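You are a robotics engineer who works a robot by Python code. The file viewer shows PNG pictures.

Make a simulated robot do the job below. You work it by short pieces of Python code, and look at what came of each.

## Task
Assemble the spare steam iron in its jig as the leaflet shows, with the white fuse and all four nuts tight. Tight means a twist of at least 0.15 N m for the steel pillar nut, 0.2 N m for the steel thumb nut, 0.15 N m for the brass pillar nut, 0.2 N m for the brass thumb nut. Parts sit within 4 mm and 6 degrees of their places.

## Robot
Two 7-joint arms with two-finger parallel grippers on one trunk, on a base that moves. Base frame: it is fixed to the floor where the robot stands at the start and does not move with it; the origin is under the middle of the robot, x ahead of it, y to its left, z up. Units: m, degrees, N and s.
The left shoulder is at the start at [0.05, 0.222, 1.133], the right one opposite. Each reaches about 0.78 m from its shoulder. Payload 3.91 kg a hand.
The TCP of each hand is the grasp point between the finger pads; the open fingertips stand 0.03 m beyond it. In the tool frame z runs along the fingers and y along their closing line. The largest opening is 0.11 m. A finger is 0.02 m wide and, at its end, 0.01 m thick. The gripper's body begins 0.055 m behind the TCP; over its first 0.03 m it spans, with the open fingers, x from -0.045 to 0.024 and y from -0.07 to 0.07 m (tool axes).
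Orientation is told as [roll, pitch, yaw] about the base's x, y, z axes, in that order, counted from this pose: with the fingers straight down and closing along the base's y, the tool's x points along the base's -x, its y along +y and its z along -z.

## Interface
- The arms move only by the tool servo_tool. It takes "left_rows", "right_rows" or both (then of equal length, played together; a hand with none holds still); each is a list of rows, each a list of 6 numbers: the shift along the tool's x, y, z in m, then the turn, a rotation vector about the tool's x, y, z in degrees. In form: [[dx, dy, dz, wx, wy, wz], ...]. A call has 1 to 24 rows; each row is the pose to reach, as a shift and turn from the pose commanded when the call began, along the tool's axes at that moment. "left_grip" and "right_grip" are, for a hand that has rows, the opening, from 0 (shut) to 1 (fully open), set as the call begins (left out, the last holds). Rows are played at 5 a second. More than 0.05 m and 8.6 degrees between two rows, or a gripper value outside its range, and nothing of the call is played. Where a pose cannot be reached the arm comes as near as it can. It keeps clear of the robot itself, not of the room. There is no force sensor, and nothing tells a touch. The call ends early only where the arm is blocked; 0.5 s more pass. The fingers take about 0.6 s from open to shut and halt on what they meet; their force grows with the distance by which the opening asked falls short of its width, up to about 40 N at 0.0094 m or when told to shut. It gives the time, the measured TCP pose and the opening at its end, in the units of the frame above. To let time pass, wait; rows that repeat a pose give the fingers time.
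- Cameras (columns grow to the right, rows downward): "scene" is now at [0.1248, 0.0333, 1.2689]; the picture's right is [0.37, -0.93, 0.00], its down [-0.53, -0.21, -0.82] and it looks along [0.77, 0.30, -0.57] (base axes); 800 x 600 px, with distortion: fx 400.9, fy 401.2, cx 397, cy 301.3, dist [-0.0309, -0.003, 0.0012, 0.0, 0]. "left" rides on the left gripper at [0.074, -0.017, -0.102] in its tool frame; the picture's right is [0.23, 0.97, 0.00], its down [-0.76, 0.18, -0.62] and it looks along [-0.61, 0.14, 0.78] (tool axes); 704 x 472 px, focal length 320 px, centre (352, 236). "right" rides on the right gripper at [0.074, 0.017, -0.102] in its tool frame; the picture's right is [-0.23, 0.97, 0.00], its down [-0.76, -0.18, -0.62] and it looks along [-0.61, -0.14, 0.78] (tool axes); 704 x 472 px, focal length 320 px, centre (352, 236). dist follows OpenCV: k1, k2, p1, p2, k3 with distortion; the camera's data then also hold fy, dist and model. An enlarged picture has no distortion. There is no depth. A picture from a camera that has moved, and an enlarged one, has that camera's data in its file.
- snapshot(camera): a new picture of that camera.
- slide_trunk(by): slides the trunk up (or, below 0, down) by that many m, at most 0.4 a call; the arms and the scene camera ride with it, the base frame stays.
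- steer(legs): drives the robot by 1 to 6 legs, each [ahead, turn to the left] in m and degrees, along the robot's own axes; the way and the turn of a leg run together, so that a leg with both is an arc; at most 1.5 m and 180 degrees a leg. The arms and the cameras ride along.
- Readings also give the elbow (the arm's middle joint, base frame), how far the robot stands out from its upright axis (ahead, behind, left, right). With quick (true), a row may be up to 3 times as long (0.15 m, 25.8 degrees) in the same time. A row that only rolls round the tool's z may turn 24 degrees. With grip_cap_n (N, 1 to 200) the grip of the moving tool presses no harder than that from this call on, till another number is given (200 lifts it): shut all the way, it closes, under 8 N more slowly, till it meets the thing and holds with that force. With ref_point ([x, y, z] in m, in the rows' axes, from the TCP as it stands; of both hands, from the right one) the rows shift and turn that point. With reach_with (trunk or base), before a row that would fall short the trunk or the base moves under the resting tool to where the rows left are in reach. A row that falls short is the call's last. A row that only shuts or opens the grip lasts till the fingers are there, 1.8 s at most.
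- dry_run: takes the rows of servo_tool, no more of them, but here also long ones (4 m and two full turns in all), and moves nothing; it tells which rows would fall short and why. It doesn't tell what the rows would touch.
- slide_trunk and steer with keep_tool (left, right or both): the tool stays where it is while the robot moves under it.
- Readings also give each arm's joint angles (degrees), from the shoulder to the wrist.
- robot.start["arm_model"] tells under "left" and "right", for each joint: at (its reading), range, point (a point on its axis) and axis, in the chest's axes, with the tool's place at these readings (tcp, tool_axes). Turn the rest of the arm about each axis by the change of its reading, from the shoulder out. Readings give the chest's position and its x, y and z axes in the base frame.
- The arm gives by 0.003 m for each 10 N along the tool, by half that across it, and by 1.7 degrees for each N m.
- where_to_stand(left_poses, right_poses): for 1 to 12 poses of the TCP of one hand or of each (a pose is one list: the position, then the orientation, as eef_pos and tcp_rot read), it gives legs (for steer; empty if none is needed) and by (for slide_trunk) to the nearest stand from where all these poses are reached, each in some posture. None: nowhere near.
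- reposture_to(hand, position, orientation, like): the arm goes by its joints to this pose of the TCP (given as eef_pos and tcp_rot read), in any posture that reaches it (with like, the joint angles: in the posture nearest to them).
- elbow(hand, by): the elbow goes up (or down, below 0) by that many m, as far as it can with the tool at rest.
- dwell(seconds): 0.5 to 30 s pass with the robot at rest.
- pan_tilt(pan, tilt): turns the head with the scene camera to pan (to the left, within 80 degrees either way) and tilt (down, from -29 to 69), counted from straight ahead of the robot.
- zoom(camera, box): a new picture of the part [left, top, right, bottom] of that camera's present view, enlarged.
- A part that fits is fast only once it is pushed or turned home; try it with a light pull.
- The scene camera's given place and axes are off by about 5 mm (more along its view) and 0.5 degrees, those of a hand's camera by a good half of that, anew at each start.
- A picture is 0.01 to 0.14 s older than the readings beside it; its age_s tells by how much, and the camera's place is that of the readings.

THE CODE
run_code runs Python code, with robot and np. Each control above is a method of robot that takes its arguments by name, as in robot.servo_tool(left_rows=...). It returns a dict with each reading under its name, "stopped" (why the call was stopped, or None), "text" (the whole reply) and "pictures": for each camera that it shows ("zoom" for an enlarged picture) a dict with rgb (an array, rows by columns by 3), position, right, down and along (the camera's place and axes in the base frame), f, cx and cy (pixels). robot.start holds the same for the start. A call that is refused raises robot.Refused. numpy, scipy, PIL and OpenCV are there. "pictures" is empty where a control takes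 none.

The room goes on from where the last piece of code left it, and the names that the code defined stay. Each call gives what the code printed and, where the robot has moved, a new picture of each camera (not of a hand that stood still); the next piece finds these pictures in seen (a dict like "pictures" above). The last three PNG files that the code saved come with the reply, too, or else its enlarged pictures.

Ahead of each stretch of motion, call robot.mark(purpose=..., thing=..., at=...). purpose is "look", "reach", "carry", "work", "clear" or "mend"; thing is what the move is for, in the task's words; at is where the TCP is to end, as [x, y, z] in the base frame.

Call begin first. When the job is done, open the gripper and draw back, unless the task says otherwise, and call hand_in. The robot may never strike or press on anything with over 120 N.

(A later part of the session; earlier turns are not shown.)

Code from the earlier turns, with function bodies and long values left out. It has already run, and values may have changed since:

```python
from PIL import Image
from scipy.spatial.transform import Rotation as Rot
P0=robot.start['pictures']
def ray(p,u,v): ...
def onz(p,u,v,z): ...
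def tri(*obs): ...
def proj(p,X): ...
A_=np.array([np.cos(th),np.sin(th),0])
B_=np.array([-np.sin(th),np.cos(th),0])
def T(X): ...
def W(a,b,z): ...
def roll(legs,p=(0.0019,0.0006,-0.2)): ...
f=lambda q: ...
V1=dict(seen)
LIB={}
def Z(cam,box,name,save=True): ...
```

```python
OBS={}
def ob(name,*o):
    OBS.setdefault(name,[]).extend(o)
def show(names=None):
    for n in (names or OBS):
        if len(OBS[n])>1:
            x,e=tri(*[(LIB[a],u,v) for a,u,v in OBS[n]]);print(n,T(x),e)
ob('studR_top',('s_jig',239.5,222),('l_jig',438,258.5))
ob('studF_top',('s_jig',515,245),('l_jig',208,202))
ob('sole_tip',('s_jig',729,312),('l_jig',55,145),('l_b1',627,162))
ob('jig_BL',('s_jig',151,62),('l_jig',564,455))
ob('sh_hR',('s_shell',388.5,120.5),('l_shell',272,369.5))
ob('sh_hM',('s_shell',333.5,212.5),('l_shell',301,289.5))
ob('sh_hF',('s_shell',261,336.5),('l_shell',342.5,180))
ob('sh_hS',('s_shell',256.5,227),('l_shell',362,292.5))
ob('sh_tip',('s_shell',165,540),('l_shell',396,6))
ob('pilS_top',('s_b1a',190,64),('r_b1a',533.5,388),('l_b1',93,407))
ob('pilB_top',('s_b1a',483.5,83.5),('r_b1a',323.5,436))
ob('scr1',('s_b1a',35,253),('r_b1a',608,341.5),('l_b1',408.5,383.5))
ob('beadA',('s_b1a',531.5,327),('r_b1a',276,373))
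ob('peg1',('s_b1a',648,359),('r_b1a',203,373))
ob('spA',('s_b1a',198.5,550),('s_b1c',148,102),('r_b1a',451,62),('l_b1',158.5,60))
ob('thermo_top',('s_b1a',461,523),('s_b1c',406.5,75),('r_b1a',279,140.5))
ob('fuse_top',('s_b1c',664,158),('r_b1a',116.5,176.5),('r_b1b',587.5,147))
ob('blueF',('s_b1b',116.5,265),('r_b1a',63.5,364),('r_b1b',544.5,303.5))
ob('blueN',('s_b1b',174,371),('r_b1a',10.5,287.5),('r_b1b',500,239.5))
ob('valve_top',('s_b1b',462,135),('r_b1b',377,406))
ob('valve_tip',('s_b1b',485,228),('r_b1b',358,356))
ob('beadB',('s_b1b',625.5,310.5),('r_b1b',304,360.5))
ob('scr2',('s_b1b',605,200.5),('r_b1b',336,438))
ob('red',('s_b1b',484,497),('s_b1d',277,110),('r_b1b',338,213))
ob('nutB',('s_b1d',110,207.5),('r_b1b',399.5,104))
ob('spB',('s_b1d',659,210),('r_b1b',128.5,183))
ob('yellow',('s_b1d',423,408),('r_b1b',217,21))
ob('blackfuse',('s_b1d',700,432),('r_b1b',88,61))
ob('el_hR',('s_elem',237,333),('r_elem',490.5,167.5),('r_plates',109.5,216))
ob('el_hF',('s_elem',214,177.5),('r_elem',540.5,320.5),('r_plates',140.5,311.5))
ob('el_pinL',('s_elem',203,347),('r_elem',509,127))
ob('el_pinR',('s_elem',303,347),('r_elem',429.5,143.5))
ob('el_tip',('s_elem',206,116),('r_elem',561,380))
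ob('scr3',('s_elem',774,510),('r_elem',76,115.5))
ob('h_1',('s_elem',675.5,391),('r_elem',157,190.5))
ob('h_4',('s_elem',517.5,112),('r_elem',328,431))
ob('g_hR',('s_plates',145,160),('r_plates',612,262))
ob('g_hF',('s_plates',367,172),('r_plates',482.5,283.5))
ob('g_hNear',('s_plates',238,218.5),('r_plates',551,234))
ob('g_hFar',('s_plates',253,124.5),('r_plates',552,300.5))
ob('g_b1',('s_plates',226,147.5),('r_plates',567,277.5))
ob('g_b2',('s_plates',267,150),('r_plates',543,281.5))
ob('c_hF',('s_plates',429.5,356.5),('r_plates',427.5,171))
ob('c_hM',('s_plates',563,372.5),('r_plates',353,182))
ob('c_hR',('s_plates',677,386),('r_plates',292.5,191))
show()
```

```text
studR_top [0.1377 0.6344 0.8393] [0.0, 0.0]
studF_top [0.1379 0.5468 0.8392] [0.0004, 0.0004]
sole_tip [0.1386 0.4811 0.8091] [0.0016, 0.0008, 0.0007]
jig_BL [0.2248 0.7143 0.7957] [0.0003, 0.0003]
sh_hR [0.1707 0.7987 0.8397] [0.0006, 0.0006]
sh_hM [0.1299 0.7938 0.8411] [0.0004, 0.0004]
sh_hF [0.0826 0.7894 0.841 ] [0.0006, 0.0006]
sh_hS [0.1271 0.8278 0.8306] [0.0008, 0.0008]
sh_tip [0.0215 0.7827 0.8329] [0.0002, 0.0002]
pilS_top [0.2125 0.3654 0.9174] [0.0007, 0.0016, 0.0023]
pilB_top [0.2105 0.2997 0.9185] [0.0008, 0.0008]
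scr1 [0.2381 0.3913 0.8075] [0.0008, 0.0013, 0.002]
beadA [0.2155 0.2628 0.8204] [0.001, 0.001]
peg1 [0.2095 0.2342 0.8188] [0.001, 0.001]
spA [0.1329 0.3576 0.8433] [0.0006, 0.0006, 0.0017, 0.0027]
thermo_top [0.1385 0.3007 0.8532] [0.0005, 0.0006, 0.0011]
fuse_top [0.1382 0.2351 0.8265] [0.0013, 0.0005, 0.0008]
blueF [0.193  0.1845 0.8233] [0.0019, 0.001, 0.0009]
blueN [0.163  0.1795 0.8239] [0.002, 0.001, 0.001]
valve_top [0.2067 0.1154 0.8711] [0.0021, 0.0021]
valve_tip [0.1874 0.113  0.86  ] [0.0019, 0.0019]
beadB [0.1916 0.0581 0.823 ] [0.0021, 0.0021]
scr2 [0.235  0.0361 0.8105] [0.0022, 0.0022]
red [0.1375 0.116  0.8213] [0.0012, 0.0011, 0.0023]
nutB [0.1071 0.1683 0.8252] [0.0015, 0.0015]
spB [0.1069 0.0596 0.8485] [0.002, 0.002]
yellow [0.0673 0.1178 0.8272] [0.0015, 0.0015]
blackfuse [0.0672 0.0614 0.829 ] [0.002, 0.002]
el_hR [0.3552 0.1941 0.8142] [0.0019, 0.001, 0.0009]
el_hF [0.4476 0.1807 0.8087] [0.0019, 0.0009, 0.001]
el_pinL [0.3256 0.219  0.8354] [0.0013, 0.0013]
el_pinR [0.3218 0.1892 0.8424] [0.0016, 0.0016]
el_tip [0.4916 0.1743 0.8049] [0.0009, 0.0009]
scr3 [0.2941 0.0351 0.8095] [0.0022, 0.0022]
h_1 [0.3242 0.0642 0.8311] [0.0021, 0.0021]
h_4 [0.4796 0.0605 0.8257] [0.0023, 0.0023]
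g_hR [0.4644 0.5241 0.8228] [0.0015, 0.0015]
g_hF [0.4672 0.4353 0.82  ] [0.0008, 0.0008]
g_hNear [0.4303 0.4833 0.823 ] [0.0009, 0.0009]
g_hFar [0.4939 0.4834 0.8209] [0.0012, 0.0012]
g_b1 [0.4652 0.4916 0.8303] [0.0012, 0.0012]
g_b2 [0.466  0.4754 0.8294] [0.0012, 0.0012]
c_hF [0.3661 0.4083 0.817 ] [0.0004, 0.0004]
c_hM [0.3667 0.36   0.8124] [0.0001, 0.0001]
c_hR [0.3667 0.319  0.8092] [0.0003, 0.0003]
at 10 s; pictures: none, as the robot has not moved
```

```python
cur=(0.2245,0.243,17.0)
for aa,bb in [(0.465,0.485),(0.52,0.485),(0.58,0.485),(0.66,0.485),(0.8,0.485)]:
    r=robot.where_to_stand(right_poses=[[*map(float,W(aa,bb,0.85)),0,0,107]])
    if r.get('legs') is not None:
        e=roll(r['legs'],cur);print(aa,r['legs'],r['by'],T([e[0],e[1],0]),e[2]-16.8)
    else: print(aa,r['text'])
AM=robot.start['arm_model']
def fk(hand,q):
    m=AM[hand];Rc=np.eye(3);tc=np.zeros(3);pts=[]
    for i in range(7):
        ax=np.array(m['axis'][i]);ax=ax/np.linalg.norm(ax);p=np.array(m['point'][i])
        pts.append(Rc@p+tc)
        Ri=Rot.from_rotvec(ax*np.radians(q[i]-m['at'][i])).as_matrix()
        tc=Rc@(p-Ri@p)+tc;Rc=Rc@Ri
    return Rc@np.array(m['tcp'])+tc,Rc@np.array(m['tool_axes']).T,pts
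print(fk('right',AM['right']['at'])[:2])
```

```text
0.465 [[0.0, -90.0], [-0.075, 0.0], [0.0, 150.0]] -0.1 [-0.22    0.4975  0.    ] 60.2
0.52 [[0.0, -90.0], [-0.075, 0.0], [0.0, 150.0]] -0.1 [-0.22    0.4975  0.    ] 60.2
0.58 legs: None
by: None
0.66 legs: None
by: None
0.8 legs: None
by: None
(array([ 0.3996, -0.0561, -0.0147]), array([[-1.    , -0.0001,  0.    ],
       [-0.0001,  1.    ,  0.    ],
       [ 0.    ,  0.    , -1.    ]]))
at 10 s; pictures: scene
```

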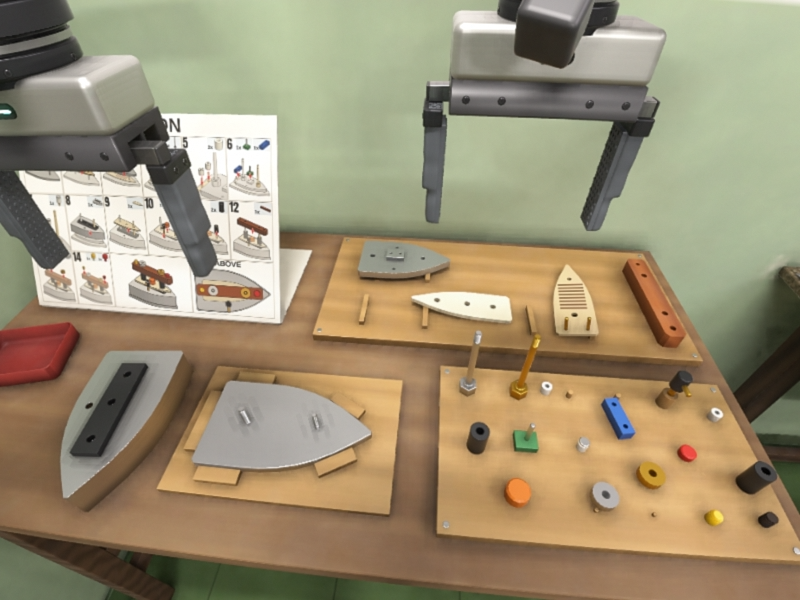

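```python
r0=robot.snapshot(camera='scene')
ST={'v1':{k:r0[k] for k in r0 if k not in('pictures','text')}}
robot.mark(purpose="reach",thing="heating element and pressure plate (turn the right shoulder to the table)",at=[*map(float,W(0.135,0.622,1.118))])
r=robot.steer(legs=[[0.0,38.0]])
print(r['text'])
r=robot.pan_tilt(pan=-14,tilt=38)
ST['v2']={k:r[k] for k in r if k not in('pictures','text')}
print(ST['v1'].keys())
```

```text
time: 11.9
left_eef_pos: [0.2301, 0.6467, 1.1075]
left_tcp_rot: [0.0, 0.0, 55.6]
left_finger_gap: 0.11
left_joint angles: [-23.6, 129.9, 45.7, 119.6, 128.6, -84.5, 51.5]
left_elbow: [-0.0545, 0.613, 1.3111]
right_eef_pos: [0.4984, 0.5415, 1.1188]
right_tcp_rot: [0.0, 0.0, 55.4]
right_finger_gap: 0.11
right_joint angles: [107.4, 22.6, -78.2, 94.9, -71.7, 106.4, -103.3]
right_elbow: [0.6677, 0.3238, 1.2221]
trunk travel left (down, up): [-0.375, 0.107]
robot x, y, heading: [0.2241, 0.2398, 55.4]
stands out: [0.445, 0.293, 0.514, 0.381]
chest position: [0.2265, 0.2428, 1.132]
chest axes: [[0.5674, 0.8235, 0.0], [-0.8235, 0.5674, 0.0001], [0.0001, -0.0001, 1.0]]
head pan, tilt: [4.9, 44.0]
dict_keys(['stopped', 'taken'])
at 13 s; pictures: scene, right, left
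```

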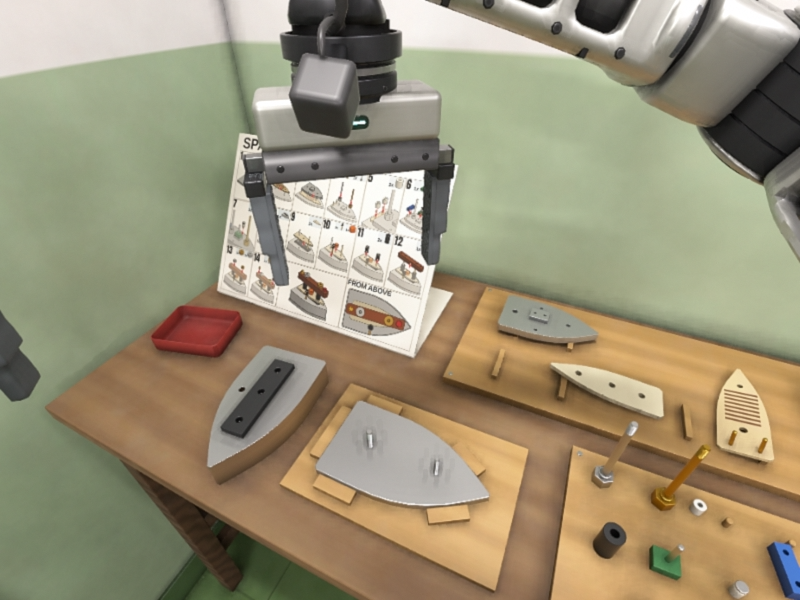

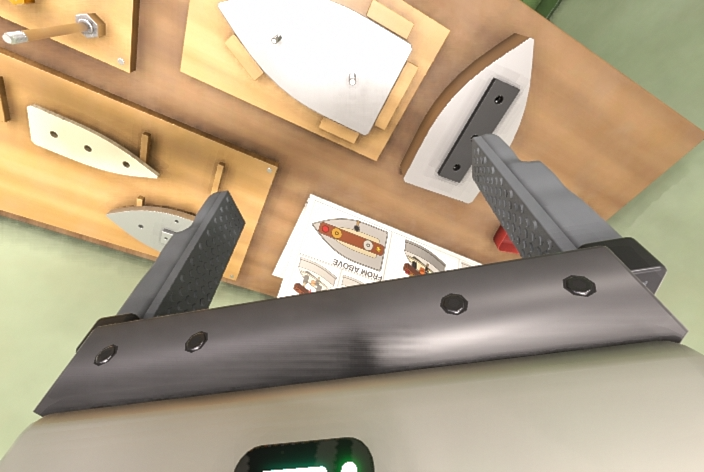

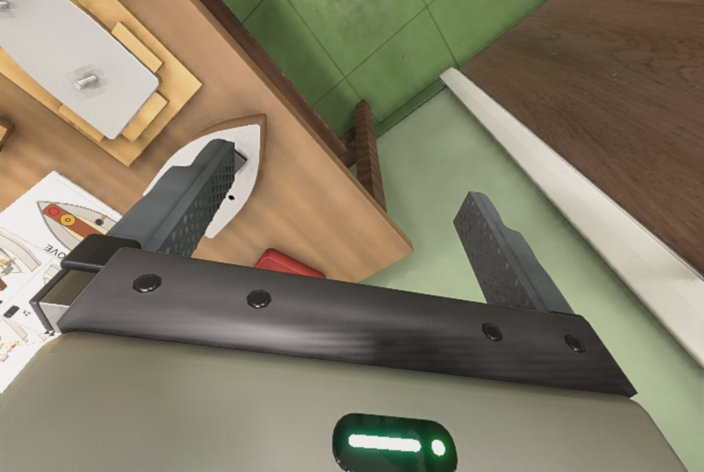

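```python
V2=dict(seen)
Z('scene',[262,160,395,260],'lf4');Z('scene',[275,205,408,305],'lf5');Z('scene',[285,262,418,362],'lf6')
```

```text
at 13 s; pictures: lf4.png, lf5.png, lf6.png
```

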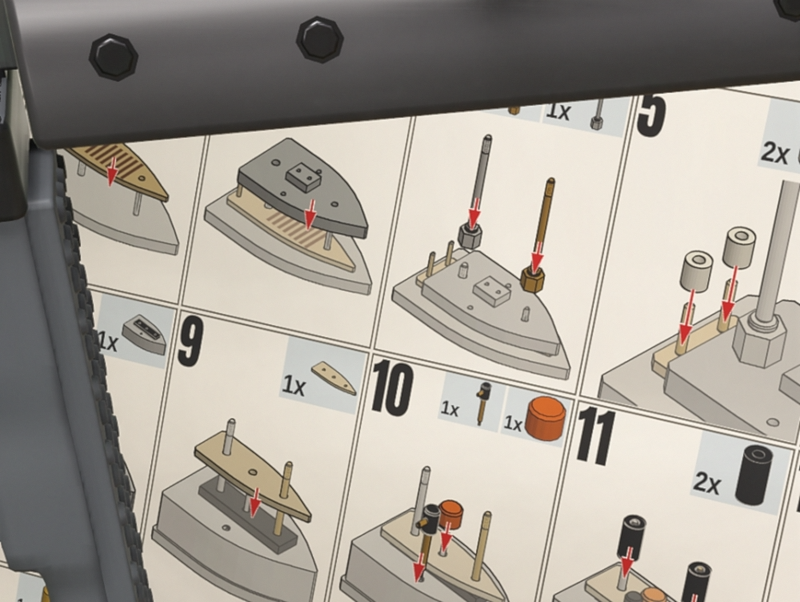

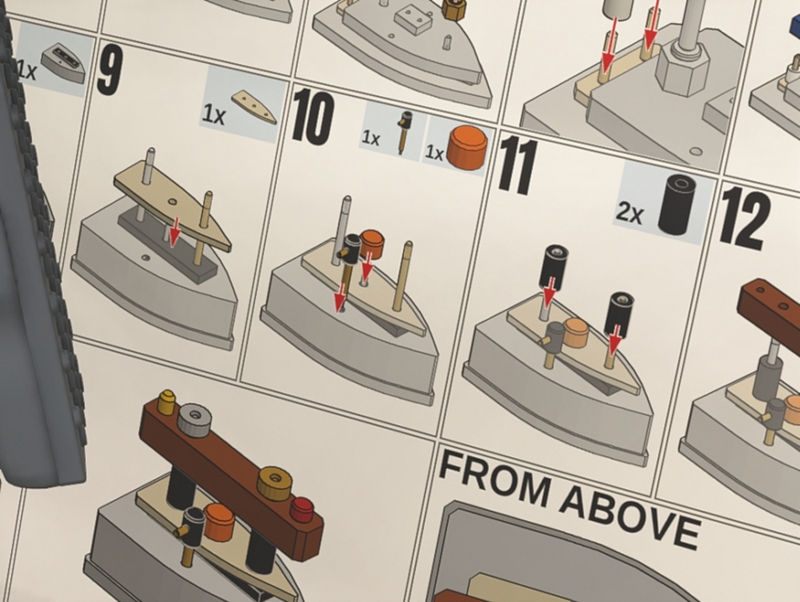

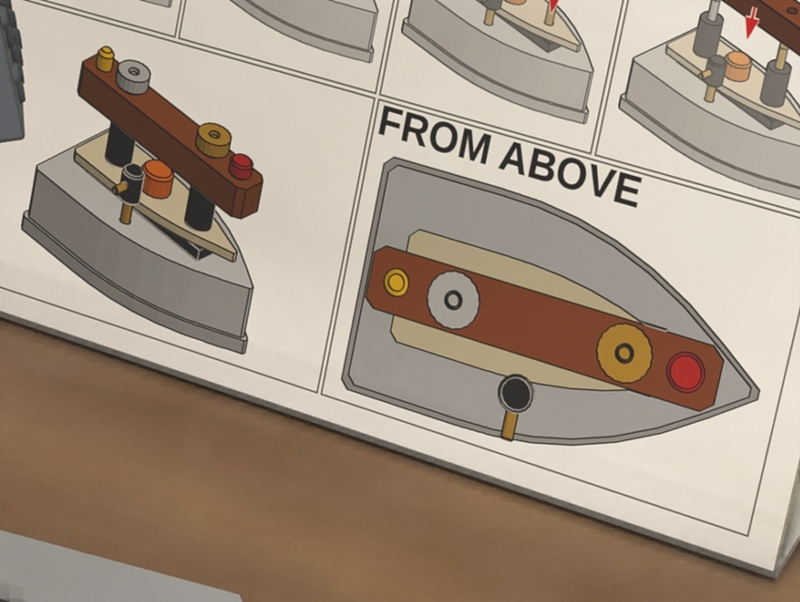

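```python
Z('scene',[300,385,500,535],'s2_jig');Z('scene',[485,280,675,422],'s2_plates');Z('scene',[650,355,800,468],'s2_elem')
```

```text
at 13 s; pictures: s2_jig.png, s2_plates.png, s2_elem.png
```

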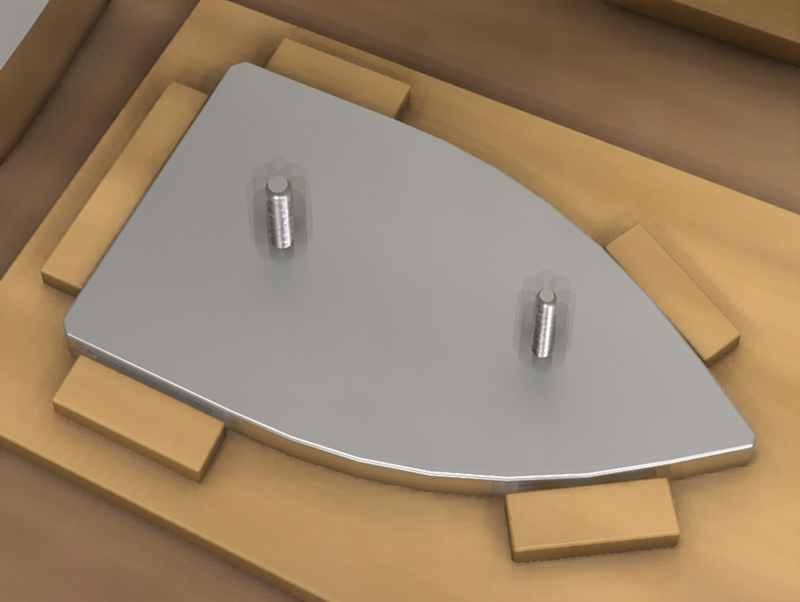

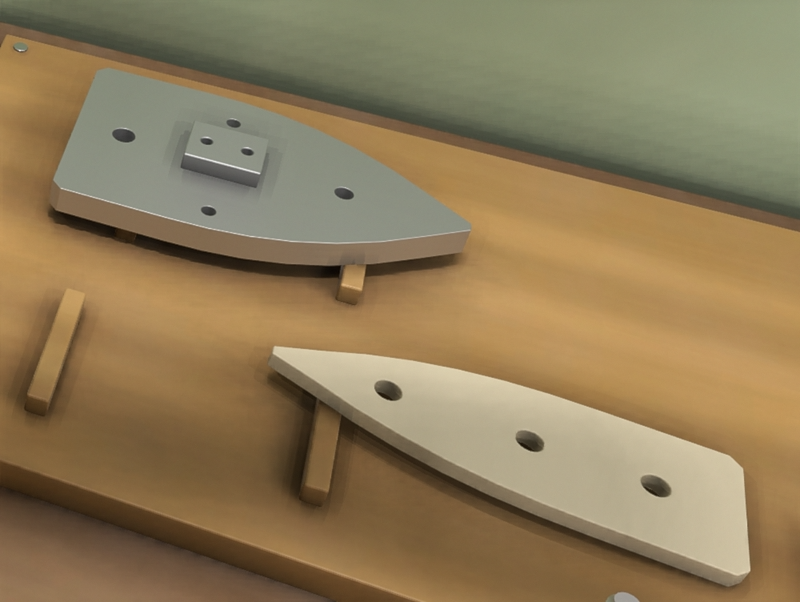

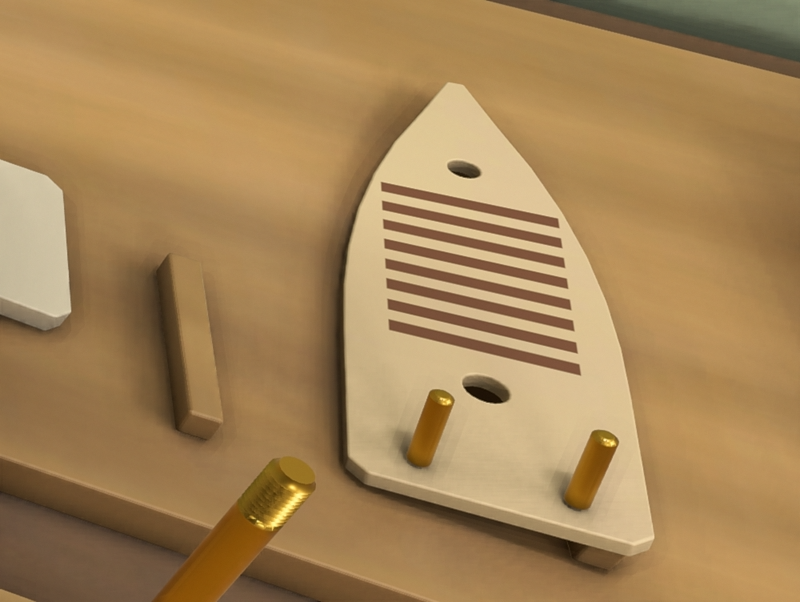

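```python
Z('right',[210,0,440,154],'r2_jig');Z('right',[0,10,290,250],'r2_plates');Z('left',[0,0,230,170],'l2_jig')
```

```text
at 13 s; pictures: r2_jig.png, r2_plates.png, l2_jig.png
```

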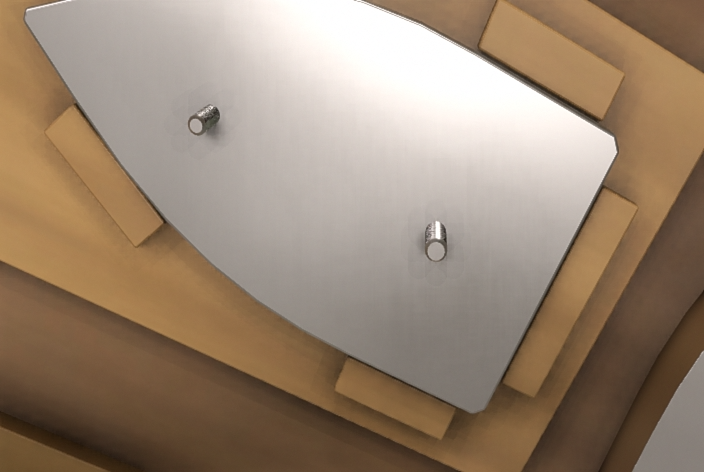

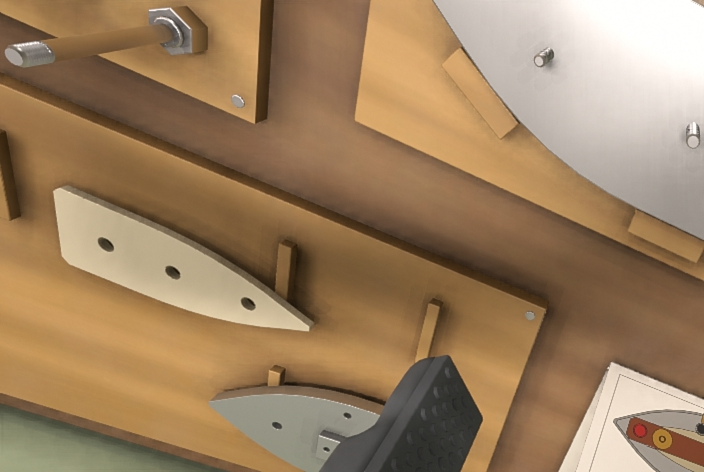

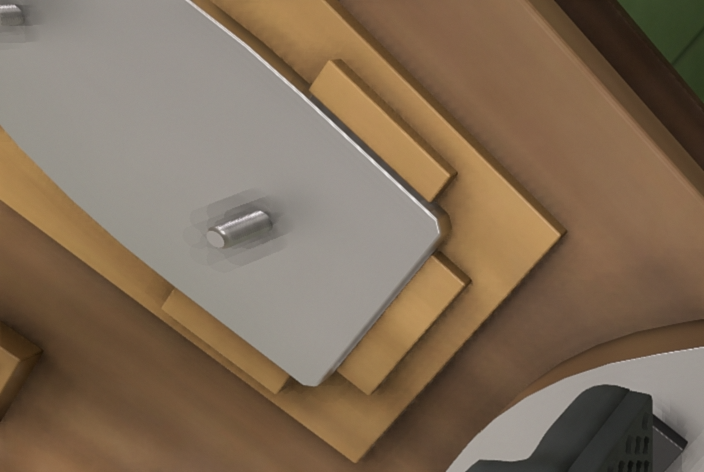

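```python
from scipy.optimize import least_squares
from scipy.sparse import lil_matrix
ob('studR_top',('s2_jig',277.5,183.5),('r2_jig',435.5,250.5),('l2_jig',215.5,238.5),('r2_plates',693,141.5))
ob('studF_top',('s2_jig',546.5,296),('r2_jig',196,125.5),('r2_plates',539.5,60.5))
ob('jig_BL',('l2_jig',358,463))
ob('g_hR',('s2_plates',123.5,135));ob('g_hF',('s2_plates',344,193),('r2_plates',277,425.5));ob('g_hNear',('s2_plates',208.5,211),('r2_plates',347,415.5))
ob('g_hFar',('s2_plates',233.5,123));ob('g_b1',('s2_plates',206.5,141));ob('g_b2',('s2_plates',247.5,151.5),('r2_plates',328.5,448.5))
ob('c_hF',('s2_plates',388,390.5),('r2_plates',248,303.5));ob('c_hM',('s2_plates',529.5,441),('r2_plates',172.5,272.5));ob('c_hR',('s2_plates',656,486),('r2_plates',105.5,244.5))
ob('scr4',('s_plates',34,90),('s2_plates',20,47))
ob('scr1',('r2_plates',237.5,101.5));ob('pilS_top',('r2_plates',13.5,56))
ob('el_hR',('s2_elem',486,389));ob('el_hF',('s2_elem',464,169.5));ob('el_pinL',('s2_elem',441.5,397));ob('el_pinR',('s2_elem',605,437));ob('el_tip',('s2_elem',455,83.5));ob('pilB_top',('s2_elem',296,470))
del OBS['scr4']; del OBS['sole_tip']
def camof(n): return {'s':'scene','r':'right','l':'left'}[n[0]]
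def vkey(n): p=LIB[n]; return (camof(n),)+tuple(np.round(p['position'],4))+tuple(np.round(p['along'],4))
def Rc(p):
    M=np.array([p['right'],p['down'],p['along']],float).T
    U,_,Vt=np.linalg.svd(M);return U@Vt
CAL={c:np.zeros(6) for c in('scene','left','right')};VCOR={};PT={}
def corr(p,c,vk=None,cal=None,vc=None):
    d=(CAL[c] if cal is None else cal)+(VCOR.get(vk,np.zeros(6)) if vc is None else vc)
    R=Rc(p);q=dict(p);q['position']=np.array(p['position'])+R@d[:3];R2=R@Rot.from_rotvec(d[3:]).as_matrix()
    q['right'],q['down'],q['along']=R2.T;return q
def C(n,view=True): return corr(LIB[n],camof(n),vkey(n) if view else None)
EXTRA=[]   # extra residual functions f(PT,CAL)
def BA(sv=(0.0003,0.06),spx=0.7,verbose=True):
    names=[n for n in OBS if len({vkey(a) for a,_,_ in OBS[n]})>1]
    vks=sorted({vkey(a) for n in names for a,_,_ in OBS[n]});cams=['scene','left','right']
    x0=np.concatenate([CAL[c] for c in cams]+[VCOR.get(v,np.zeros(6)) for v in vks]+[tri(*[(C(a),u,v) for a,u,v in OBS[n]])[0] for n in names])
    rows=[(i,vks.index(vkey(a)),cams.index(camof(a)),a,u,v) for i,n in enumerate(names) for a,u,v in OBS[n]]
    ii=np.array([r[0] for r in rows]);vi=np.array([r[1] for r in rows]);ci=np.array([r[2] for r in rows])
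    RR=np.array([Rc(LIB[r[3]]) for r in rows]);PP=np.array([LIB[r[3]]['position'] for r in rows]);F=np.array([LIB[r[3]]['f'] for r in rows])
    UV=np.array([[r[4]-LIB[r[3]]['cx'],r[5]-LIB[r[3]]['cy']] for r in rows]);nv=len(vks)
    pc=np.array([[.005,.005,.008]+[np.radians(.5)]*3]+[[.003,.003,.004]+[np.radians(.3)]*3]*2);pv=np.array([sv[0]]*3+[np.radians(sv[1])]*3)
    def pix(x):
        cal=x[:18].reshape(3,6);vc=x[18:18+6*nv].reshape(nv,6);X=x[18+6*nv:].reshape(-1,3)
        d=cal[ci]+vc[vi];c=np.einsum('nij,ni->nj',RR,X[ii]-PP)-d[:,:3];c=Rot.from_rotvec(d[:,3:]).inv().apply(c)
        return c[:,:2]/c[:,2:]*F[:,None]-UV
    def res(x):
        cal=x[:18].reshape(3,6);vc=x[18:18+6*nv].reshape(nv,6);X=x[18+6*nv:].reshape(-1,3)
        e=pix(x)/spx;e=e/np.sqrt(np.sqrt(1+(e/2.5)**2))
        ex=[np.atleast_1d(f(dict(zip(names,X)),dict(zip(cams,cal)))) for f in EXTRA]
        return np.concatenate([e.ravel(),(cal/pc).ravel(),(vc/pv).ravel()]+ex)
    s=least_squares(res,x0,x_scale=1e-3,method='trf');x=s.x
    for k,c in enumerate(cams): CAL[c]=x[6*k:6*k+6]
    for k,v in enumerate(vks): VCOR[v]=x[18+6*k:24+6*k]
    for k,n in enumerate(names): PT[n]=x[18+6*nv+3*k:21+6*nv+3*k]
    e=pix(x);cov=np.linalg.inv(s.jac.T@s.jac);sd=np.sqrt(np.diag(cov))
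    if verbose:
        print('rms px',np.sqrt((e**2).mean()),'cost',2*s.cost,'dof',len(s.fun)-len(x))
        for k,c in enumerate(cams): print(c,CAL[c][:3]*1000,np.degrees(CAL[c][3:]),'sd',sd[6*k:6*k+3]*1000,np.degrees(sd[6*k+3:6*k+6]))
        for r,ee in zip(rows,e):
            if np.abs(ee).max()>2: print('big',names[r[0]],r[3],ee)
    return vks
vks=BA()
for v in vks: print(v[0],VCOR[v][:3]*1000,np.degrees(VCOR[v][3:]))
for n in PT: print(n,T(PT[n]))
```

```text
rms px 0.29106626424164855 cost 53.21486542570161 dof 128
scene [-1.169  -0.9473 -2.3373] [ 0.0742 -0.24    0.0765] sd [0.9208 1.7747 1.7641] [0.1337 0.1511 0.1383]
left [ 0.3594 -0.9403 -3.1644] [-0.1817  0.1264  0.5658] sd [1.6087 1.9614 2.5466] [0.1685 0.1578 0.1513]
right [ 1.0621 -0.8985  3.6188] [0.2019 0.2594 0.0195] sd [1.1856 2.0474 2.6135] [0.1575 0.1307 0.1465]
left [ 0.0972 -0.1131 -0.0045] [0.0205 0.024  0.0315]
left [-0.0936  0.1037 -0.0133] [-0.0278 -0.0189 -0.0089]
right [-0.1603  0.0156  0.0971] [ 0.004  -0.0196 -0.0135]
right [ 0.1709 -0.0246 -0.0768] [0.004  0.03   0.0142]
scene [-0.1726 -0.0788  0.0501] [ 0.0317 -0.0204  0.0101]
scene [ 0.1685  0.0754 -0.0534] [-0.0306  0.017  -0.009 ]
studR_top [0.1352 0.6364 0.8444]
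studF_top [0.1351 0.5492 0.8438]
jig_BL [0.2214 0.7154 0.8022]
sh_hR [0.1689 0.8004 0.8444]
sh_hM [0.1284 0.7961 0.8451]
sh_hF [0.0814 0.7921 0.8443]
sh_hS [0.126  0.8307 0.8339]
sh_tip [0.0203 0.7861 0.8353]
pilS_top [0.2095 0.3684 0.9206]
pilB_top [0.2094 0.3032 0.9207]
scr1 [0.2355 0.3944 0.8108]
beadA [0.2148 0.2669 0.8223]
peg1 [0.2091 0.2382 0.8201]
spA [0.1317 0.3605 0.8451]
thermo_top [0.1391 0.3033 0.8529]
fuse_top [0.139  0.2383 0.8254]
blueF [0.1932 0.1888 0.8232]
blueN [0.1637 0.1833 0.8229]
valve_top [0.2073 0.119  0.87  ]
valve_tip [0.1883 0.116  0.8585]
beadB [0.1927 0.0611 0.8209]
scr2 [0.2357 0.0399 0.809 ]
red [0.1387 0.1179 0.8192]
nutB [0.1083 0.1705 0.8227]
spB [0.1084 0.0607 0.8448]
yellow [0.0686 0.1188 0.8233]
blackfuse [0.0685 0.0622 0.8248]
el_hR [0.3498 0.2018 0.8201]
el_hF [0.437  0.1906 0.8181]
el_pinL [0.3211 0.2254 0.8408]
el_pinR [0.3178 0.1961 0.8473]
el_tip [0.477  0.1854 0.8171]
scr3 [0.2937 0.0403 0.8094]
h_1 [0.3228 0.0702 0.8322]
h_4 [0.471  0.0712 0.8319]
g_hR [0.4561 0.5254 0.8301]
g_hF [0.4553 0.438  0.8306]
g_hNear [0.4222 0.4852 0.8307]
g_hFar [0.4822 0.4851 0.8307]
g_b1 [0.4558 0.4932 0.8383]
g_b2 [0.4562 0.4772 0.8378]
c_hF [0.3595 0.4114 0.8245]
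c_hM [0.3593 0.3643 0.8209]
c_hR [0.3589 0.3243 0.8181]
at 13 s; pictures: none, as the robot has not moved
```

```python
R0=np.diag([-1.,1,-1])
def Rof(rpy): return Rot.from_euler('xyz',rpy,degrees=True).as_matrix()@R0
def rpyof(R): return Rot.from_matrix(R@R0.T).as_euler('xyz',degrees=True)
last=ST['v2']
def tool(h,st=None):
    st=st or last
    return np.array(st[h+'_eef_pos']),Rof(st[h+'_tcp_rot'])
for h in('right','left'):
    p,R=tool(h);c=V2[h];print(h,R.T@(c['position']-p),(R.T@Rc(c)).T)
from PIL import ImageDraw
def draw(p,pts,name,r=3,col=(255,0,0),lines=()):
    im=Image.fromarray(p['rgb']).copy();d=ImageDraw.Draw(im)
    for X in pts:
        u,v=proj(p,X);d.line([u-r,v,u+r,v],fill=col);d.line([u,v-r,u,v+r],fill=col)
    for Lq in lines:
        d.line([tuple(proj(p,X)) for X in Lq],fill=(0,255,255))
    im.save(name+'.png')
p,R=tool('right')
for nm,box,s in(('r2_fA',[160,170,280,250],-1),('r2_fB',[440,115,560,195],1)):
    Z('right',box,nm,save=False)
    draw(C(nm,False),[p+R@np.array([x,s*y,z]) for x in(-.01,.01) for y in(.055,.065) for z in(.03,.01)],nm)
```

```text
right [ 0.0738  0.0179 -0.1017] [[-0.2307  0.973  -0.0025]
 [-0.7606 -0.1819 -0.6232]
 [-0.6068 -0.1419  0.7821]]
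left [ 0.0726 -0.0168 -0.1027] [[ 0.2272  0.9738  0.0006]
 [-0.7607  0.1779 -0.6242]
 [-0.608   0.1413  0.7812]]
at 13 s; pictures: r2_fA.png, r2_fB.png
```

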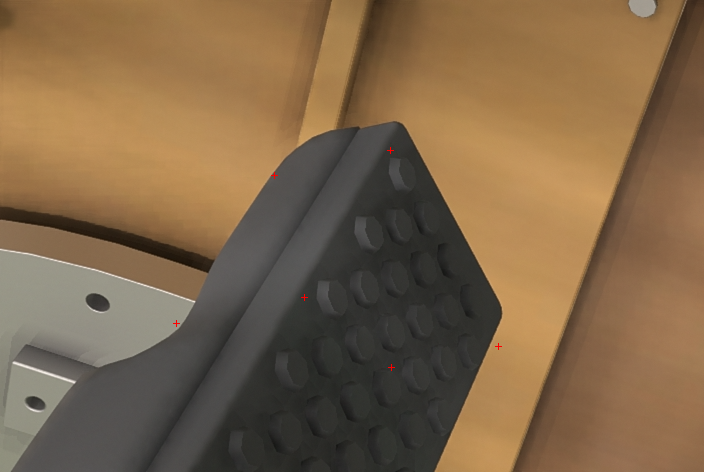

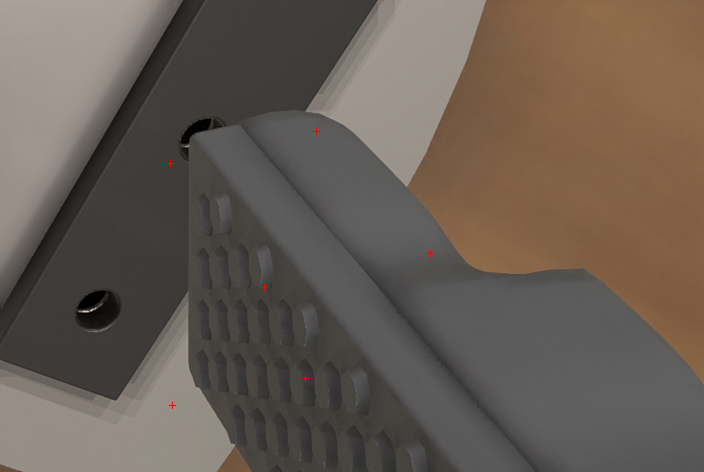

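```python
def mount(h):
    s=1 if h=='right' else -1;ph=np.radians(13.05);t=np.radians(38.56)
    er=np.array([np.cos(ph),s*np.sin(ph),0]);ez=np.array([0,0,1.])
    al=-np.sin(t)*er+np.cos(t)*ez;dn=-np.cos(t)*er-np.sin(t)*ez;rt=np.cross(dn,al)
    return np.array([0.074,s*0.0171,-0.102]),np.array([rt,dn,al]).T
def toolc(h,pic):
    pm,Rm=mount(h);R=Rc(pic)@Rm.T;return np.array(pic['position'])-R@pm,R
for h in('right','left'):
    for V in(P0,V1,V2):
        p,R=toolc(h,V[h]);print(h,p,rpyof(R))
Z('left',[150,120,270,200],'l2_fA');Z('left',[430,170,550,250],'l2_fB')
```

```text
right [ 0.3992 -0.0554  1.1177] [ 0.0621  0.0298 -0.0377]
right [0.6247 0.3055 1.1184] [-0.0496  0.0662 16.9069]
right [0.4977 0.5422 1.1185] [ 0.0407 -0.0217 55.3105]
left [0.3355 0.2257 1.1078] [ 0.0936 -0.064   0.0912]
left [0.4808 0.5554 1.1077] [-0.0326  0.0556 17.1885]
left [0.2303 0.6481 1.1083] [-0.0206 -0.0717 55.6829]
at 13 s; pictures: l2_fA.png, l2_fB.png
```

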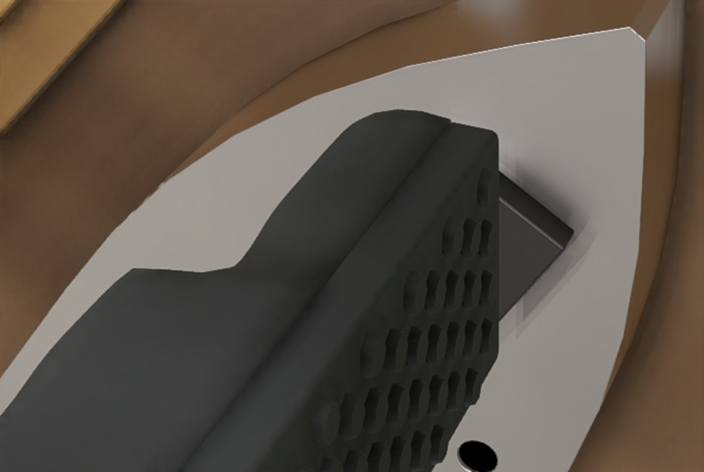

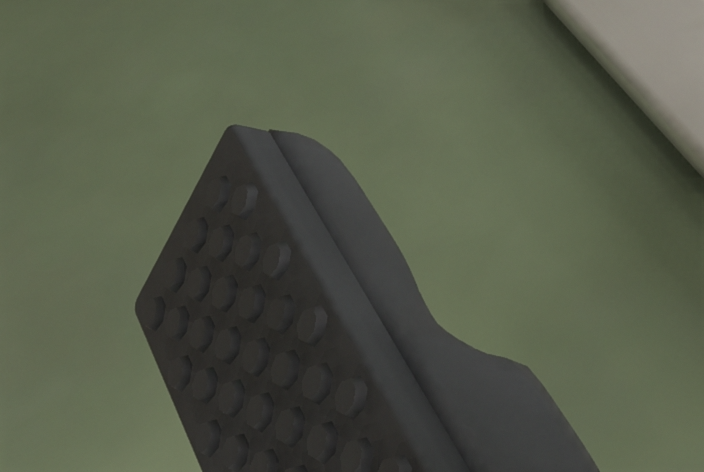

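```python
def tproj(h,pic,Xt,cal=None):
    # project a point given in the tool frame into a hand picture
    pm,Rm=mount(h);d=CAL[h] if cal is None else cal
    c=Rm.T@(np.array(Xt)-pm)-d[:3];c=Rot.from_rotvec(d[3:]).inv().apply(c)
    return np.array([pic['cx']+pic['f']*c[0]/c[2],pic['cy']+pic['f']*c[1]/c[2]])
FING=[('right','r2_fA',1,-1,.055,399,119),('right','r2_fA',-1,-1,.055,503,312),('right','r2_fB',1,1,.055,189,133),('right','r2_fB',-1,1,.055,189,374),
('left','l2_fA',1,-1,.055,499,131),('left','l2_fA',-1,-1,.055,499,352),('left','l2_fB',1,1,.055,232,122),('left','l2_fB',-1,1,.055,134,307)]
PAD=np.array([0.01,0.0,0.03])
def fres(cal,pad):
    return np.concatenate([(tproj(h,LIB[n],[sx*pad[0],sy*(g+pad[1]),pad[2]],cal[h])-[u,v])/3. for h,n,sx,sy,g,u,v in FING])
def fing(PT_,cal):
    # pad geometry eliminated by one linear step
    p0=np.array([0.01,0.0,0.03]);sg=np.array([0.001,0.0007,0.0004]);r=fres(cal,p0)
    J=np.array([(fres(cal,p0+np.eye(3)[i]*1e-4)-r)/1e-4*sg[i] for i in range(3)]).T
    z=-np.linalg.solve(J.T@J+np.eye(3),J.T@r);PAD[:]=p0+z*sg
    return np.concatenate([r+J@z,z])
LEVEL=[('scr1','scr2'),('scr2','scr3'),('h_1','h_4'),('g_hR','g_hF'),('g_hNear','g_hFar'),('g_hR','g_hFar'),('g_b1','g_b2'),('spA','spB'),('beadA','beadB'),('sh_hR','sh_hF'),('sh_hR','sh_hM'),('blueF','blueN'),('studR_top','studF_top')]
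def lev(P,cal): return np.array([(P[a][2]-P[b][2])/0.0003 for a,b in LEVEL])
EXTRA[:]=[fing,lev]
vks=BA(sv=(0.0005,0.06))
print(PAD,fres(CAL,PAD)*3)
for n in PT: print(n,T(PT[n]))
```

```text
rms px 0.303341194696242 cost 70.74925524969916 dof 160
scene [-0.8003 -3.1574 -2.0847] [ 0.0503 -0.1843  0.0048] sd [0.76   1.1341 1.2495] [0.1259 0.1024 0.0811]
left [-1.3661  1.1621 -3.0388] [-0.0779  0.1057  0.4925] sd [0.3653 0.5229 1.511 ] [0.1537 0.1119 0.073 ]
right [1.0699 1.5878 3.3853] [ 0.2492  0.1985 -0.0158] sd [0.3013 0.5069 1.4701] [0.1462 0.0959 0.0731]
[0.0097 0.0006 0.0301] [-0.0517 -0.4656 -0.3069 -0.6557  1.2315  2.3917  0.1152 -1.0257 -0.8042  0.516  -0.2243  5.5934 -1.3357 -2.9896  0.2245 -3.1395]
studR_top [0.1369 0.6358 0.8456]
studF_top [0.1366 0.5486 0.8456]
jig_BL [0.223  0.7147 0.8034]
sh_hR [0.1703 0.7994 0.8458]
sh_hM [0.1301 0.7956 0.8458]
sh_hF [0.0829 0.7911 0.8458]
sh_hS [0.1276 0.8299 0.835 ]
sh_tip [0.0218 0.7852 0.8367]
pilS_top [0.2112 0.3679 0.9223]
pilB_top [0.2111 0.3027 0.9225]
scr1 [0.2371 0.3938 0.8124]
beadA [0.2165 0.2662 0.824 ]
peg1 [0.2106 0.2377 0.8223]
spA [0.1333 0.3599 0.847 ]
thermo_top [0.1407 0.3028 0.8549]
fuse_top [0.1405 0.2378 0.8277]
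blueF [0.1948 0.1883 0.8254]
blueN [0.1652 0.1829 0.8254]
valve_top [0.2088 0.1187 0.8724]
valve_tip [0.1898 0.1158 0.861 ]
beadB [0.1939 0.0613 0.824 ]
scr2 [0.2367 0.0403 0.8123]
red [0.1402 0.1176 0.8217]
nutB [0.1098 0.1701 0.8252]
spB [0.1101 0.0603 0.8471]
yellow [0.0702 0.1185 0.8259]
blackfuse [0.0701 0.062  0.8275]
el_hR [0.351  0.2015 0.8226]
el_hF [0.4377 0.1904 0.8209]
el_pinL [0.3225 0.225  0.8432]
el_pinR [0.3191 0.1957 0.8497]
el_tip [0.4775 0.1853 0.82  ]
scr3 [0.2948 0.0404 0.8123]
h_1 [0.324  0.0702 0.8349]
h_4 [0.4715 0.0714 0.8349]
g_hR [0.4569 0.5247 0.8322]
g_hF [0.4569 0.4374 0.8322]
g_hNear [0.4238 0.4846 0.8323]
g_hFar [0.4838 0.4845 0.8323]
g_b1 [0.4576 0.4926 0.8397]
g_b2 [0.4574 0.4766 0.8397]
c_hF [0.361  0.4108 0.8263]
c_hM [0.3608 0.3637 0.8228]
c_hR [0.3603 0.3237 0.8201]
at 13 s; pictures: none, as the robot has not moved
```

```python
def TR(*o): 
    x,e=tri(*[(C(a),u,v) for a,u,v in o]);return T(x),e
def OZ(a,u,v,z): return T(onz(C(a),u,v,z))
def OP(a,u,v,p0,n):
    o,d=ray(C(a),u,v);o=T(o);d=np.array([d@A_,d@B_,d[2]]);return o+d*((p0-o)@n)/(d@n)
pts=[TR(('s_elem',175.5,307.5),('r_elem',545.5,184),('s2_elem',389.5,329.5)),TR(('s_elem',293,306.5),('r_elem',454,203),('s2_elem',580.5,375.5)),
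TR(('s_elem',163.5,201),('r_elem',576,290),('s2_elem',381,182.5)),TR(('s_elem',273,198),('r_elem',491,308.5),('s2_elem',557.5,219))]
for q in pts: print(q)
Pp=np.array([q[0] for q in pts]+[T(PT['el_hR']),T(PT['el_hF']),T(PT['el_tip'])]);c0=Pp.mean(0);n=np.linalg.svd(Pp-c0)[2][2];n*=np.sign(n[2]);print('normal',n,(Pp-c0)@n)
print('pin bases',OP('s2_elem',419,458,c0,n),OP('s2_elem',578,500,c0,n),'pin h',(T(PT['el_pinL'])-c0)@n,(T(PT['el_pinR'])-c0)@n)
hR,hF=T(PT['el_hR']),T(PT['el_hF']);ex=(hF-hR)/np.linalg.norm(hF-hR);ey=np.cross(n,ex)
for u,v in [(347,455),(346,370),(344,290),(355,220),(380,165),(447,84),(465,85),(520,160),(560,220),(600,300),(625,375),(653,540),(637,545),(368,471)]:
    q=OP('s2_elem',u,v,c0,n);print((u,v),q,'local',(q-hR)@ex,(q-hR)@ey)
print('thick',TR(('s_elem',167,423),('r_elem',528,68)),TR(('s_elem',168,415),('r_elem',527,74)))
print('rail',TR(('s_elem',27,293),('r_elem',665,167)),TR(('s_elem',49,291),('r_elem',647,170)),TR(('s_elem',49,407),('r_elem',625,51)),TR(('s_elem',72,405),('r_elem',607,55)))
print('sole',TR(('s2_jig',230,67),('r2_jig',484,411),('l2_jig',304,386)),TR(('s2_jig',65,321),('r2_jig',618,154),('l2_jig',439,237)))
```

```text
(array([0.3669, 0.2184, 0.818 ]), [0.0001, 0.0003, 0.0002])
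(array([0.3623, 0.1809, 0.8263]), [0.0001, 0.0003, 0.0002])
(array([0.4273, 0.2105, 0.8165]), [0.0001, 0.0002, 0.0001])
(array([0.4222, 0.1732, 0.8253]), [0.0001, 0.0001, 0.0001])
normal [0.0469 0.2178 0.9749] [ 0.0001 -0.0002 -0.0003 -0.      0.0002  0.0002  0.    ]
pin bases [0.3227 0.2194 0.8198] [0.319  0.1902 0.8265] pin h 0.023993692768292395 0.023787315067268614
(347, 455) [0.319  0.2341 0.8167] local -0.03571510086885173 0.029138764626285493
(346, 370) [0.349  0.2299 0.8162] local -0.005480803382634207 0.028758397953234784
(344, 290) [0.3794 0.2259 0.8156] local 0.02522061599610092 0.028603859890151604
(355, 220) [0.4089 0.2192 0.8157] local 0.05534846987368661 0.025555330663769443
(380, 165) [0.4346 0.2096 0.8166] local 0.08203317674322051 0.019194841767058584
(447, 84) [0.4769 0.1873 0.8195] local 0.1267011888423004 0.0019516542499048231
(465, 85) [0.4775 0.1831 0.8205] local 0.1278125137963272 -0.002318509068130476
(520, 160) [0.4456 0.1766 0.8235] local 0.09691546926658778 -0.013015761576181275
(560, 220) [0.4218 0.1727 0.8255] local 0.0737881139225346 -0.020031529091758808
(600, 300) [0.3917 0.1708 0.8273] local 0.044163500368743405 -0.02590130022341491
(625, 375) [0.365  0.1717 0.8284] local 0.017517380349478823 -0.028474379776838532
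(653, 540) [0.311  0.1785 0.8295] local -0.03693407828153256 -0.028529748350172766
(637, 545) [0.3084 0.1819 0.8289] local -0.039896498793372544 -0.025417512634270743
(368, 471) [0.315  0.2306 0.8177] local -0.03925662740296708 0.025015170517769348
thick (array([0.3149, 0.2299, 0.813 ]), [0.0001, 0.0001]) (array([0.3158, 0.23  , 0.816 ]), [0.0003, 0.0003])
rail (array([0.3701, 0.2704, 0.8175]), [0.0001, 0.0001]) (array([0.3668, 0.2641, 0.8223]), [0.0001, 0.0001]) (array([0.3131, 0.2714, 0.819 ]), [0.0002, 0.0002]) (array([0.3114, 0.265 , 0.8226]), [0.0003, 0.0003])
sole (array([0.1872, 0.6819, 0.8218]), [0.0021, 0.0011, 0.0013]) (array([0.0858, 0.6837, 0.8159]), [0.0012, 0.0005, 0.0013])
at 13 s; pictures: none, as the robot has not moved
```

```python
RT=np.array([A_,B_,[0,0,1.]]).T
def Rq(q):
    na,nb=q[4],q[5];s=np.hypot(na,nb)   # tilt of the hand's up axis toward +a,+b in degrees
    Rt=Rot.from_rotvec(np.radians([-nb,na,0])).as_matrix()
    return Rt@Rot.from_euler('z',q[3],degrees=True).as_matrix()@R0
def qof(p,R,near=0):
    n=-R[:,2];ax=np.cross([0,0,1],n);s=np.linalg.norm(ax);rv=ax/s*np.arctan2(s,n[2]) if s>1e-9 else np.zeros(3)
    Rz=Rot.from_rotvec(rv).as_matrix().T@R@R0.T;y=np.degrees(np.arctan2(Rz[1,0],Rz[0,0]));y+=360*np.round((near-y)/360)
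    return np.array([*p,y,np.degrees(rv[1]),-np.degrees(rv[0])])
def meas(h,r,near=0):
    p,R=tool(h,r);qs=[qof(T(p),RT.T@R,near)]
    if r.get('pictures') and h in r['pictures']:
        p,R=toolc(h,r['pictures'][h]);qs.append(qof(T(p),RT.T@R,near))
    return np.array(qs)
CMD={};LOG=[]
def resync(h,r=None,near=None):
    r=dict(r or last);r['pictures']=robot.snapshot(camera=h)['pictures']
    CMD[h]=meas(h,r,near if near is not None else (CMD[h][3] if h in CMD else 0)).mean(0);return CMD[h]
def plan(q0,wps,smooth=2.0):
    # wps: list of (q, step per row in m); corners are rounded, start and end eased
    ts=[0];Q=[np.array(q0,float)]
    for q,v in wps:
        q=np.array(q,float);d=q-Q[-1]
        ts.append(ts[-1]+max(np.linalg.norm(d[:3])/v,np.linalg.norm(d[3:])/8.2,1e-3));Q.append(q)
    Q=np.array(Q);n=max(1,int(np.ceil(ts[-1]+smooth-1e-6)));tt=np.arange(1,n+1)*(ts[-1]+smooth)/n
    off=np.linspace(-smooth,0,21)
    return np.array([[np.interp(t+off,ts,Q[:,k]).mean() for k in range(6)] for t in tt])
def rows_of(q0,Q):
    R=Rq(q0);return [[*map(float,R.T@(q[:3]-q0[:3])),*map(float,Rot.from_matrix(R.T@Rq(q)).as_rotvec(degrees=True))] for q in Q]
def play(QQ,grip=None,quiet=False,**kw):
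    global last
    n=max(len(Q) for Q in QQ.values());QQ={h:np.vstack([Q]+[Q[-1:]]*(n-len(Q))) for h,Q in QQ.items()}
    k=int(np.ceil(n/24));cuts=np.linspace(0,n,k+1).round().astype(int)
    for i in range(k):
        a=dict(kw)
        for h,Q in QQ.items():
            a[h+'_rows']=rows_of(CMD[h],Q[cuts[i]:cuts[i+1]])
            if grip and h in grip and i==0: a[h+'_grip']=float(grip[h]/0.11)
        r=robot.servo_tool(**a);last=r
        for h,Q in QQ.items(): CMD[h]=Q[cuts[i+1]-1].copy()
        if r['stopped']: print('STOPPED',r['stopped'],r['text']);raise RuntimeError('stopped')
    for h in QQ:
        m=meas(h,r,CMD[h][3]);e=m.mean(0)-CMD[h];LOG.append((r['time'],h,CMD[h].copy(),m))
        if not quiet: print(f"t={r['time']} {h} cmd",CMD[h],'err mm',(e[:3]*1000).round(1),'deg',e[3:].round(2),'gap',r[h+'_finger_gap'],'j',r[h+'_joint angles'])
    return r
def go(h,wps,grip=None,smooth=2.0,**kw):
    return play({h:plan(CMD[h],wps,smooth)},None if grip is None else {h:grip},**kw)
def dry(h,wps,q0=None):
    Q=plan(CMD[h] if q0 is None else q0,wps);idx=np.unique(np.linspace(0,len(Q)-1,min(24,len(Q))).round().astype(int))
    r=robot.dry_run(**{h+'_rows':rows_of(CMD[h],Q[idx])});print(len(Q),'rows;',r['text'])
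def mark(purpose,thing,q): robot.mark(purpose=purpose,thing=thing,at=[float(v) for v in W(*q[:3])])
print(resync('right'),resync('left'))
el_n=n.copy();el_ex=ex.copy();el_ey=ey.copy();el_hR=hR.copy()
yaw_el=np.degrees(np.arctan2(ex[1],ex[0]));print(yaw_el)
cg=hR+0.024*ex;print(cg)
qh=[cg[0],cg[1]+0.009,0.888,yaw_el,1.0,8.0]
wp=[([0.35,0.25,0.99,yaw_el+5,1,6],0.048),(qh,0.035)]
dry('right',wp)
```

```text
[ 0.1285  0.6297  1.1187 38.6553 -0.0272  0.0163] [-0.0975  0.8081  1.1079 38.8415 -0.0344 -0.0145]
-7.2439333891766795
[0.3748 0.1984 0.8222]
15 rows; every row is in reach
at 13 s; pictures: scene
```

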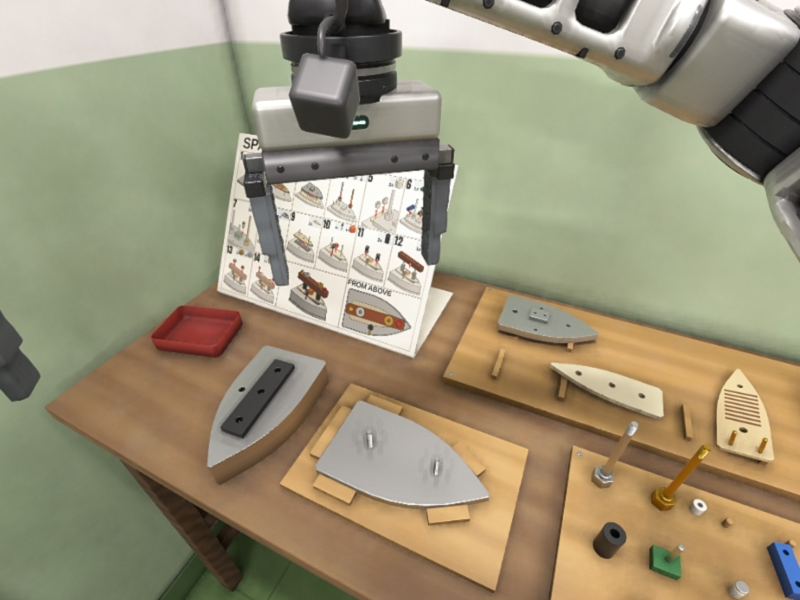

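```python
mark('reach','heating element',qh)
r=go('right',wp,grip=0.072)
print(r['right_elbow'],r['pictures'].keys())
```

```text
t=16.6 right cmd [ 0.3748  0.2074  0.888  -7.2439  1.      8.    ] err mm [ 0.4 -0.7  0.1] deg [0.17 0.3  0.  ] gap 0.0719 j [86.8, 91.0, -97.9, 94.6, -95.9, 85.2, -129.9]
[0.6904, 0.0025, 1.1283] dict_keys([])
at 17 s; pictures: scene, right
```

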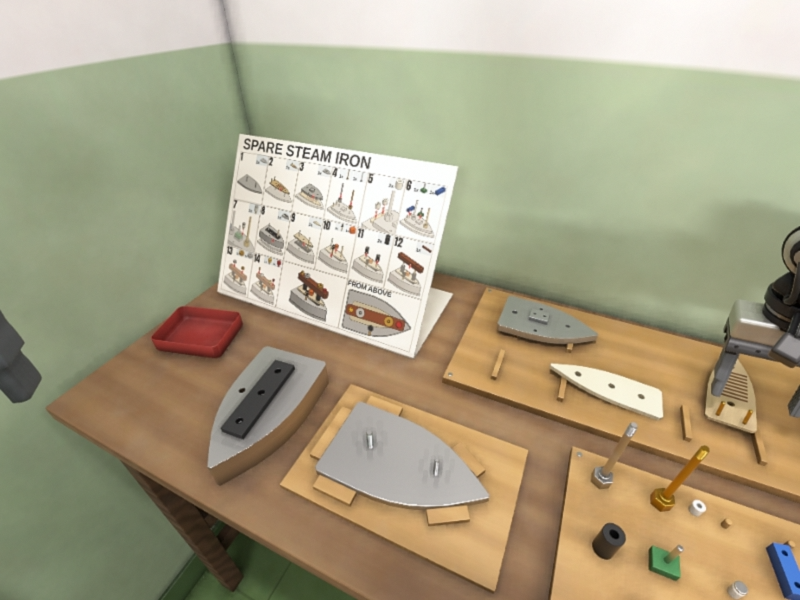

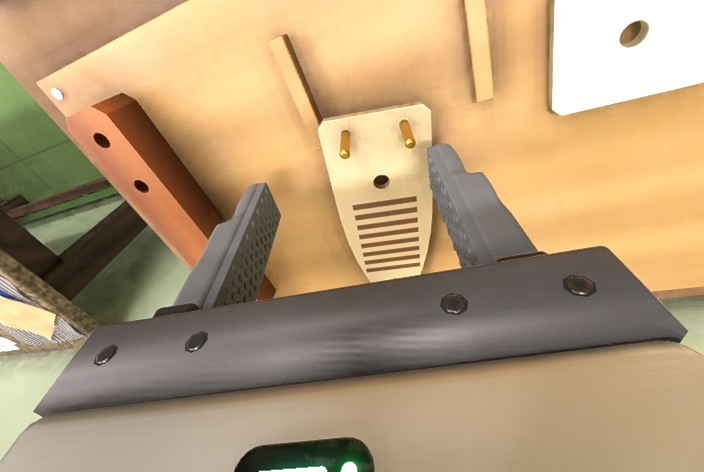

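```python
V3=dict(seen)
Z('scene',[667,370,800,470],'s3_elem');Z('right',[255,20,515,290],'r3_elem')
im=np.hstack([V2['scene']['rgb'][330:490,640:800],V3['scene']['rgb'][330:490,640:800]])
Image.fromarray(im).resize((1280,640),Image.BICUBIC).save('cmp.png')
print(last['text'])
```

```text
time: 16.6
left_eef_pos: [0.2297, 0.6467, 1.1075]
left_tcp_rot: [0.0, 0.0, 55.6]
left_finger_gap: 0.11
left_joint angles: [-23.7, 129.8, 45.6, 119.8, 128.4, -84.2, 51.6]
left_elbow: [-0.0551, 0.6089, 1.3143]
right_eef_pos: [0.8564, 0.2083, 0.8881]
right_tcp_rot: [-8.1, 0.3, 9.7]
right_finger_gap: 0.0719
right_joint angles: [86.8, 91.0, -97.9, 94.6, -95.9, 85.2, -129.9]
right_elbow: [0.6904, 0.0025, 1.1283]
right joints allow a turn about the tool's z of: [300.0, -40.0]
trunk travel left (down, up): [-0.375, 0.107]
robot x, y, heading: [0.2241, 0.2398, 55.5]
stands out: [0.395, 0.293, 0.514, 0.591]
chest position: [0.2259, 0.2436, 1.1348]
chest axes: [[0.567, 0.8237, 0.0], [-0.8237, 0.567, 0.0], [0.0, 0.0, 1.0]]
head pan, tilt: [-14.0, 38.1]
at 17 s; pictures: s3_elem.png, r3_elem.png, cmp.png
```

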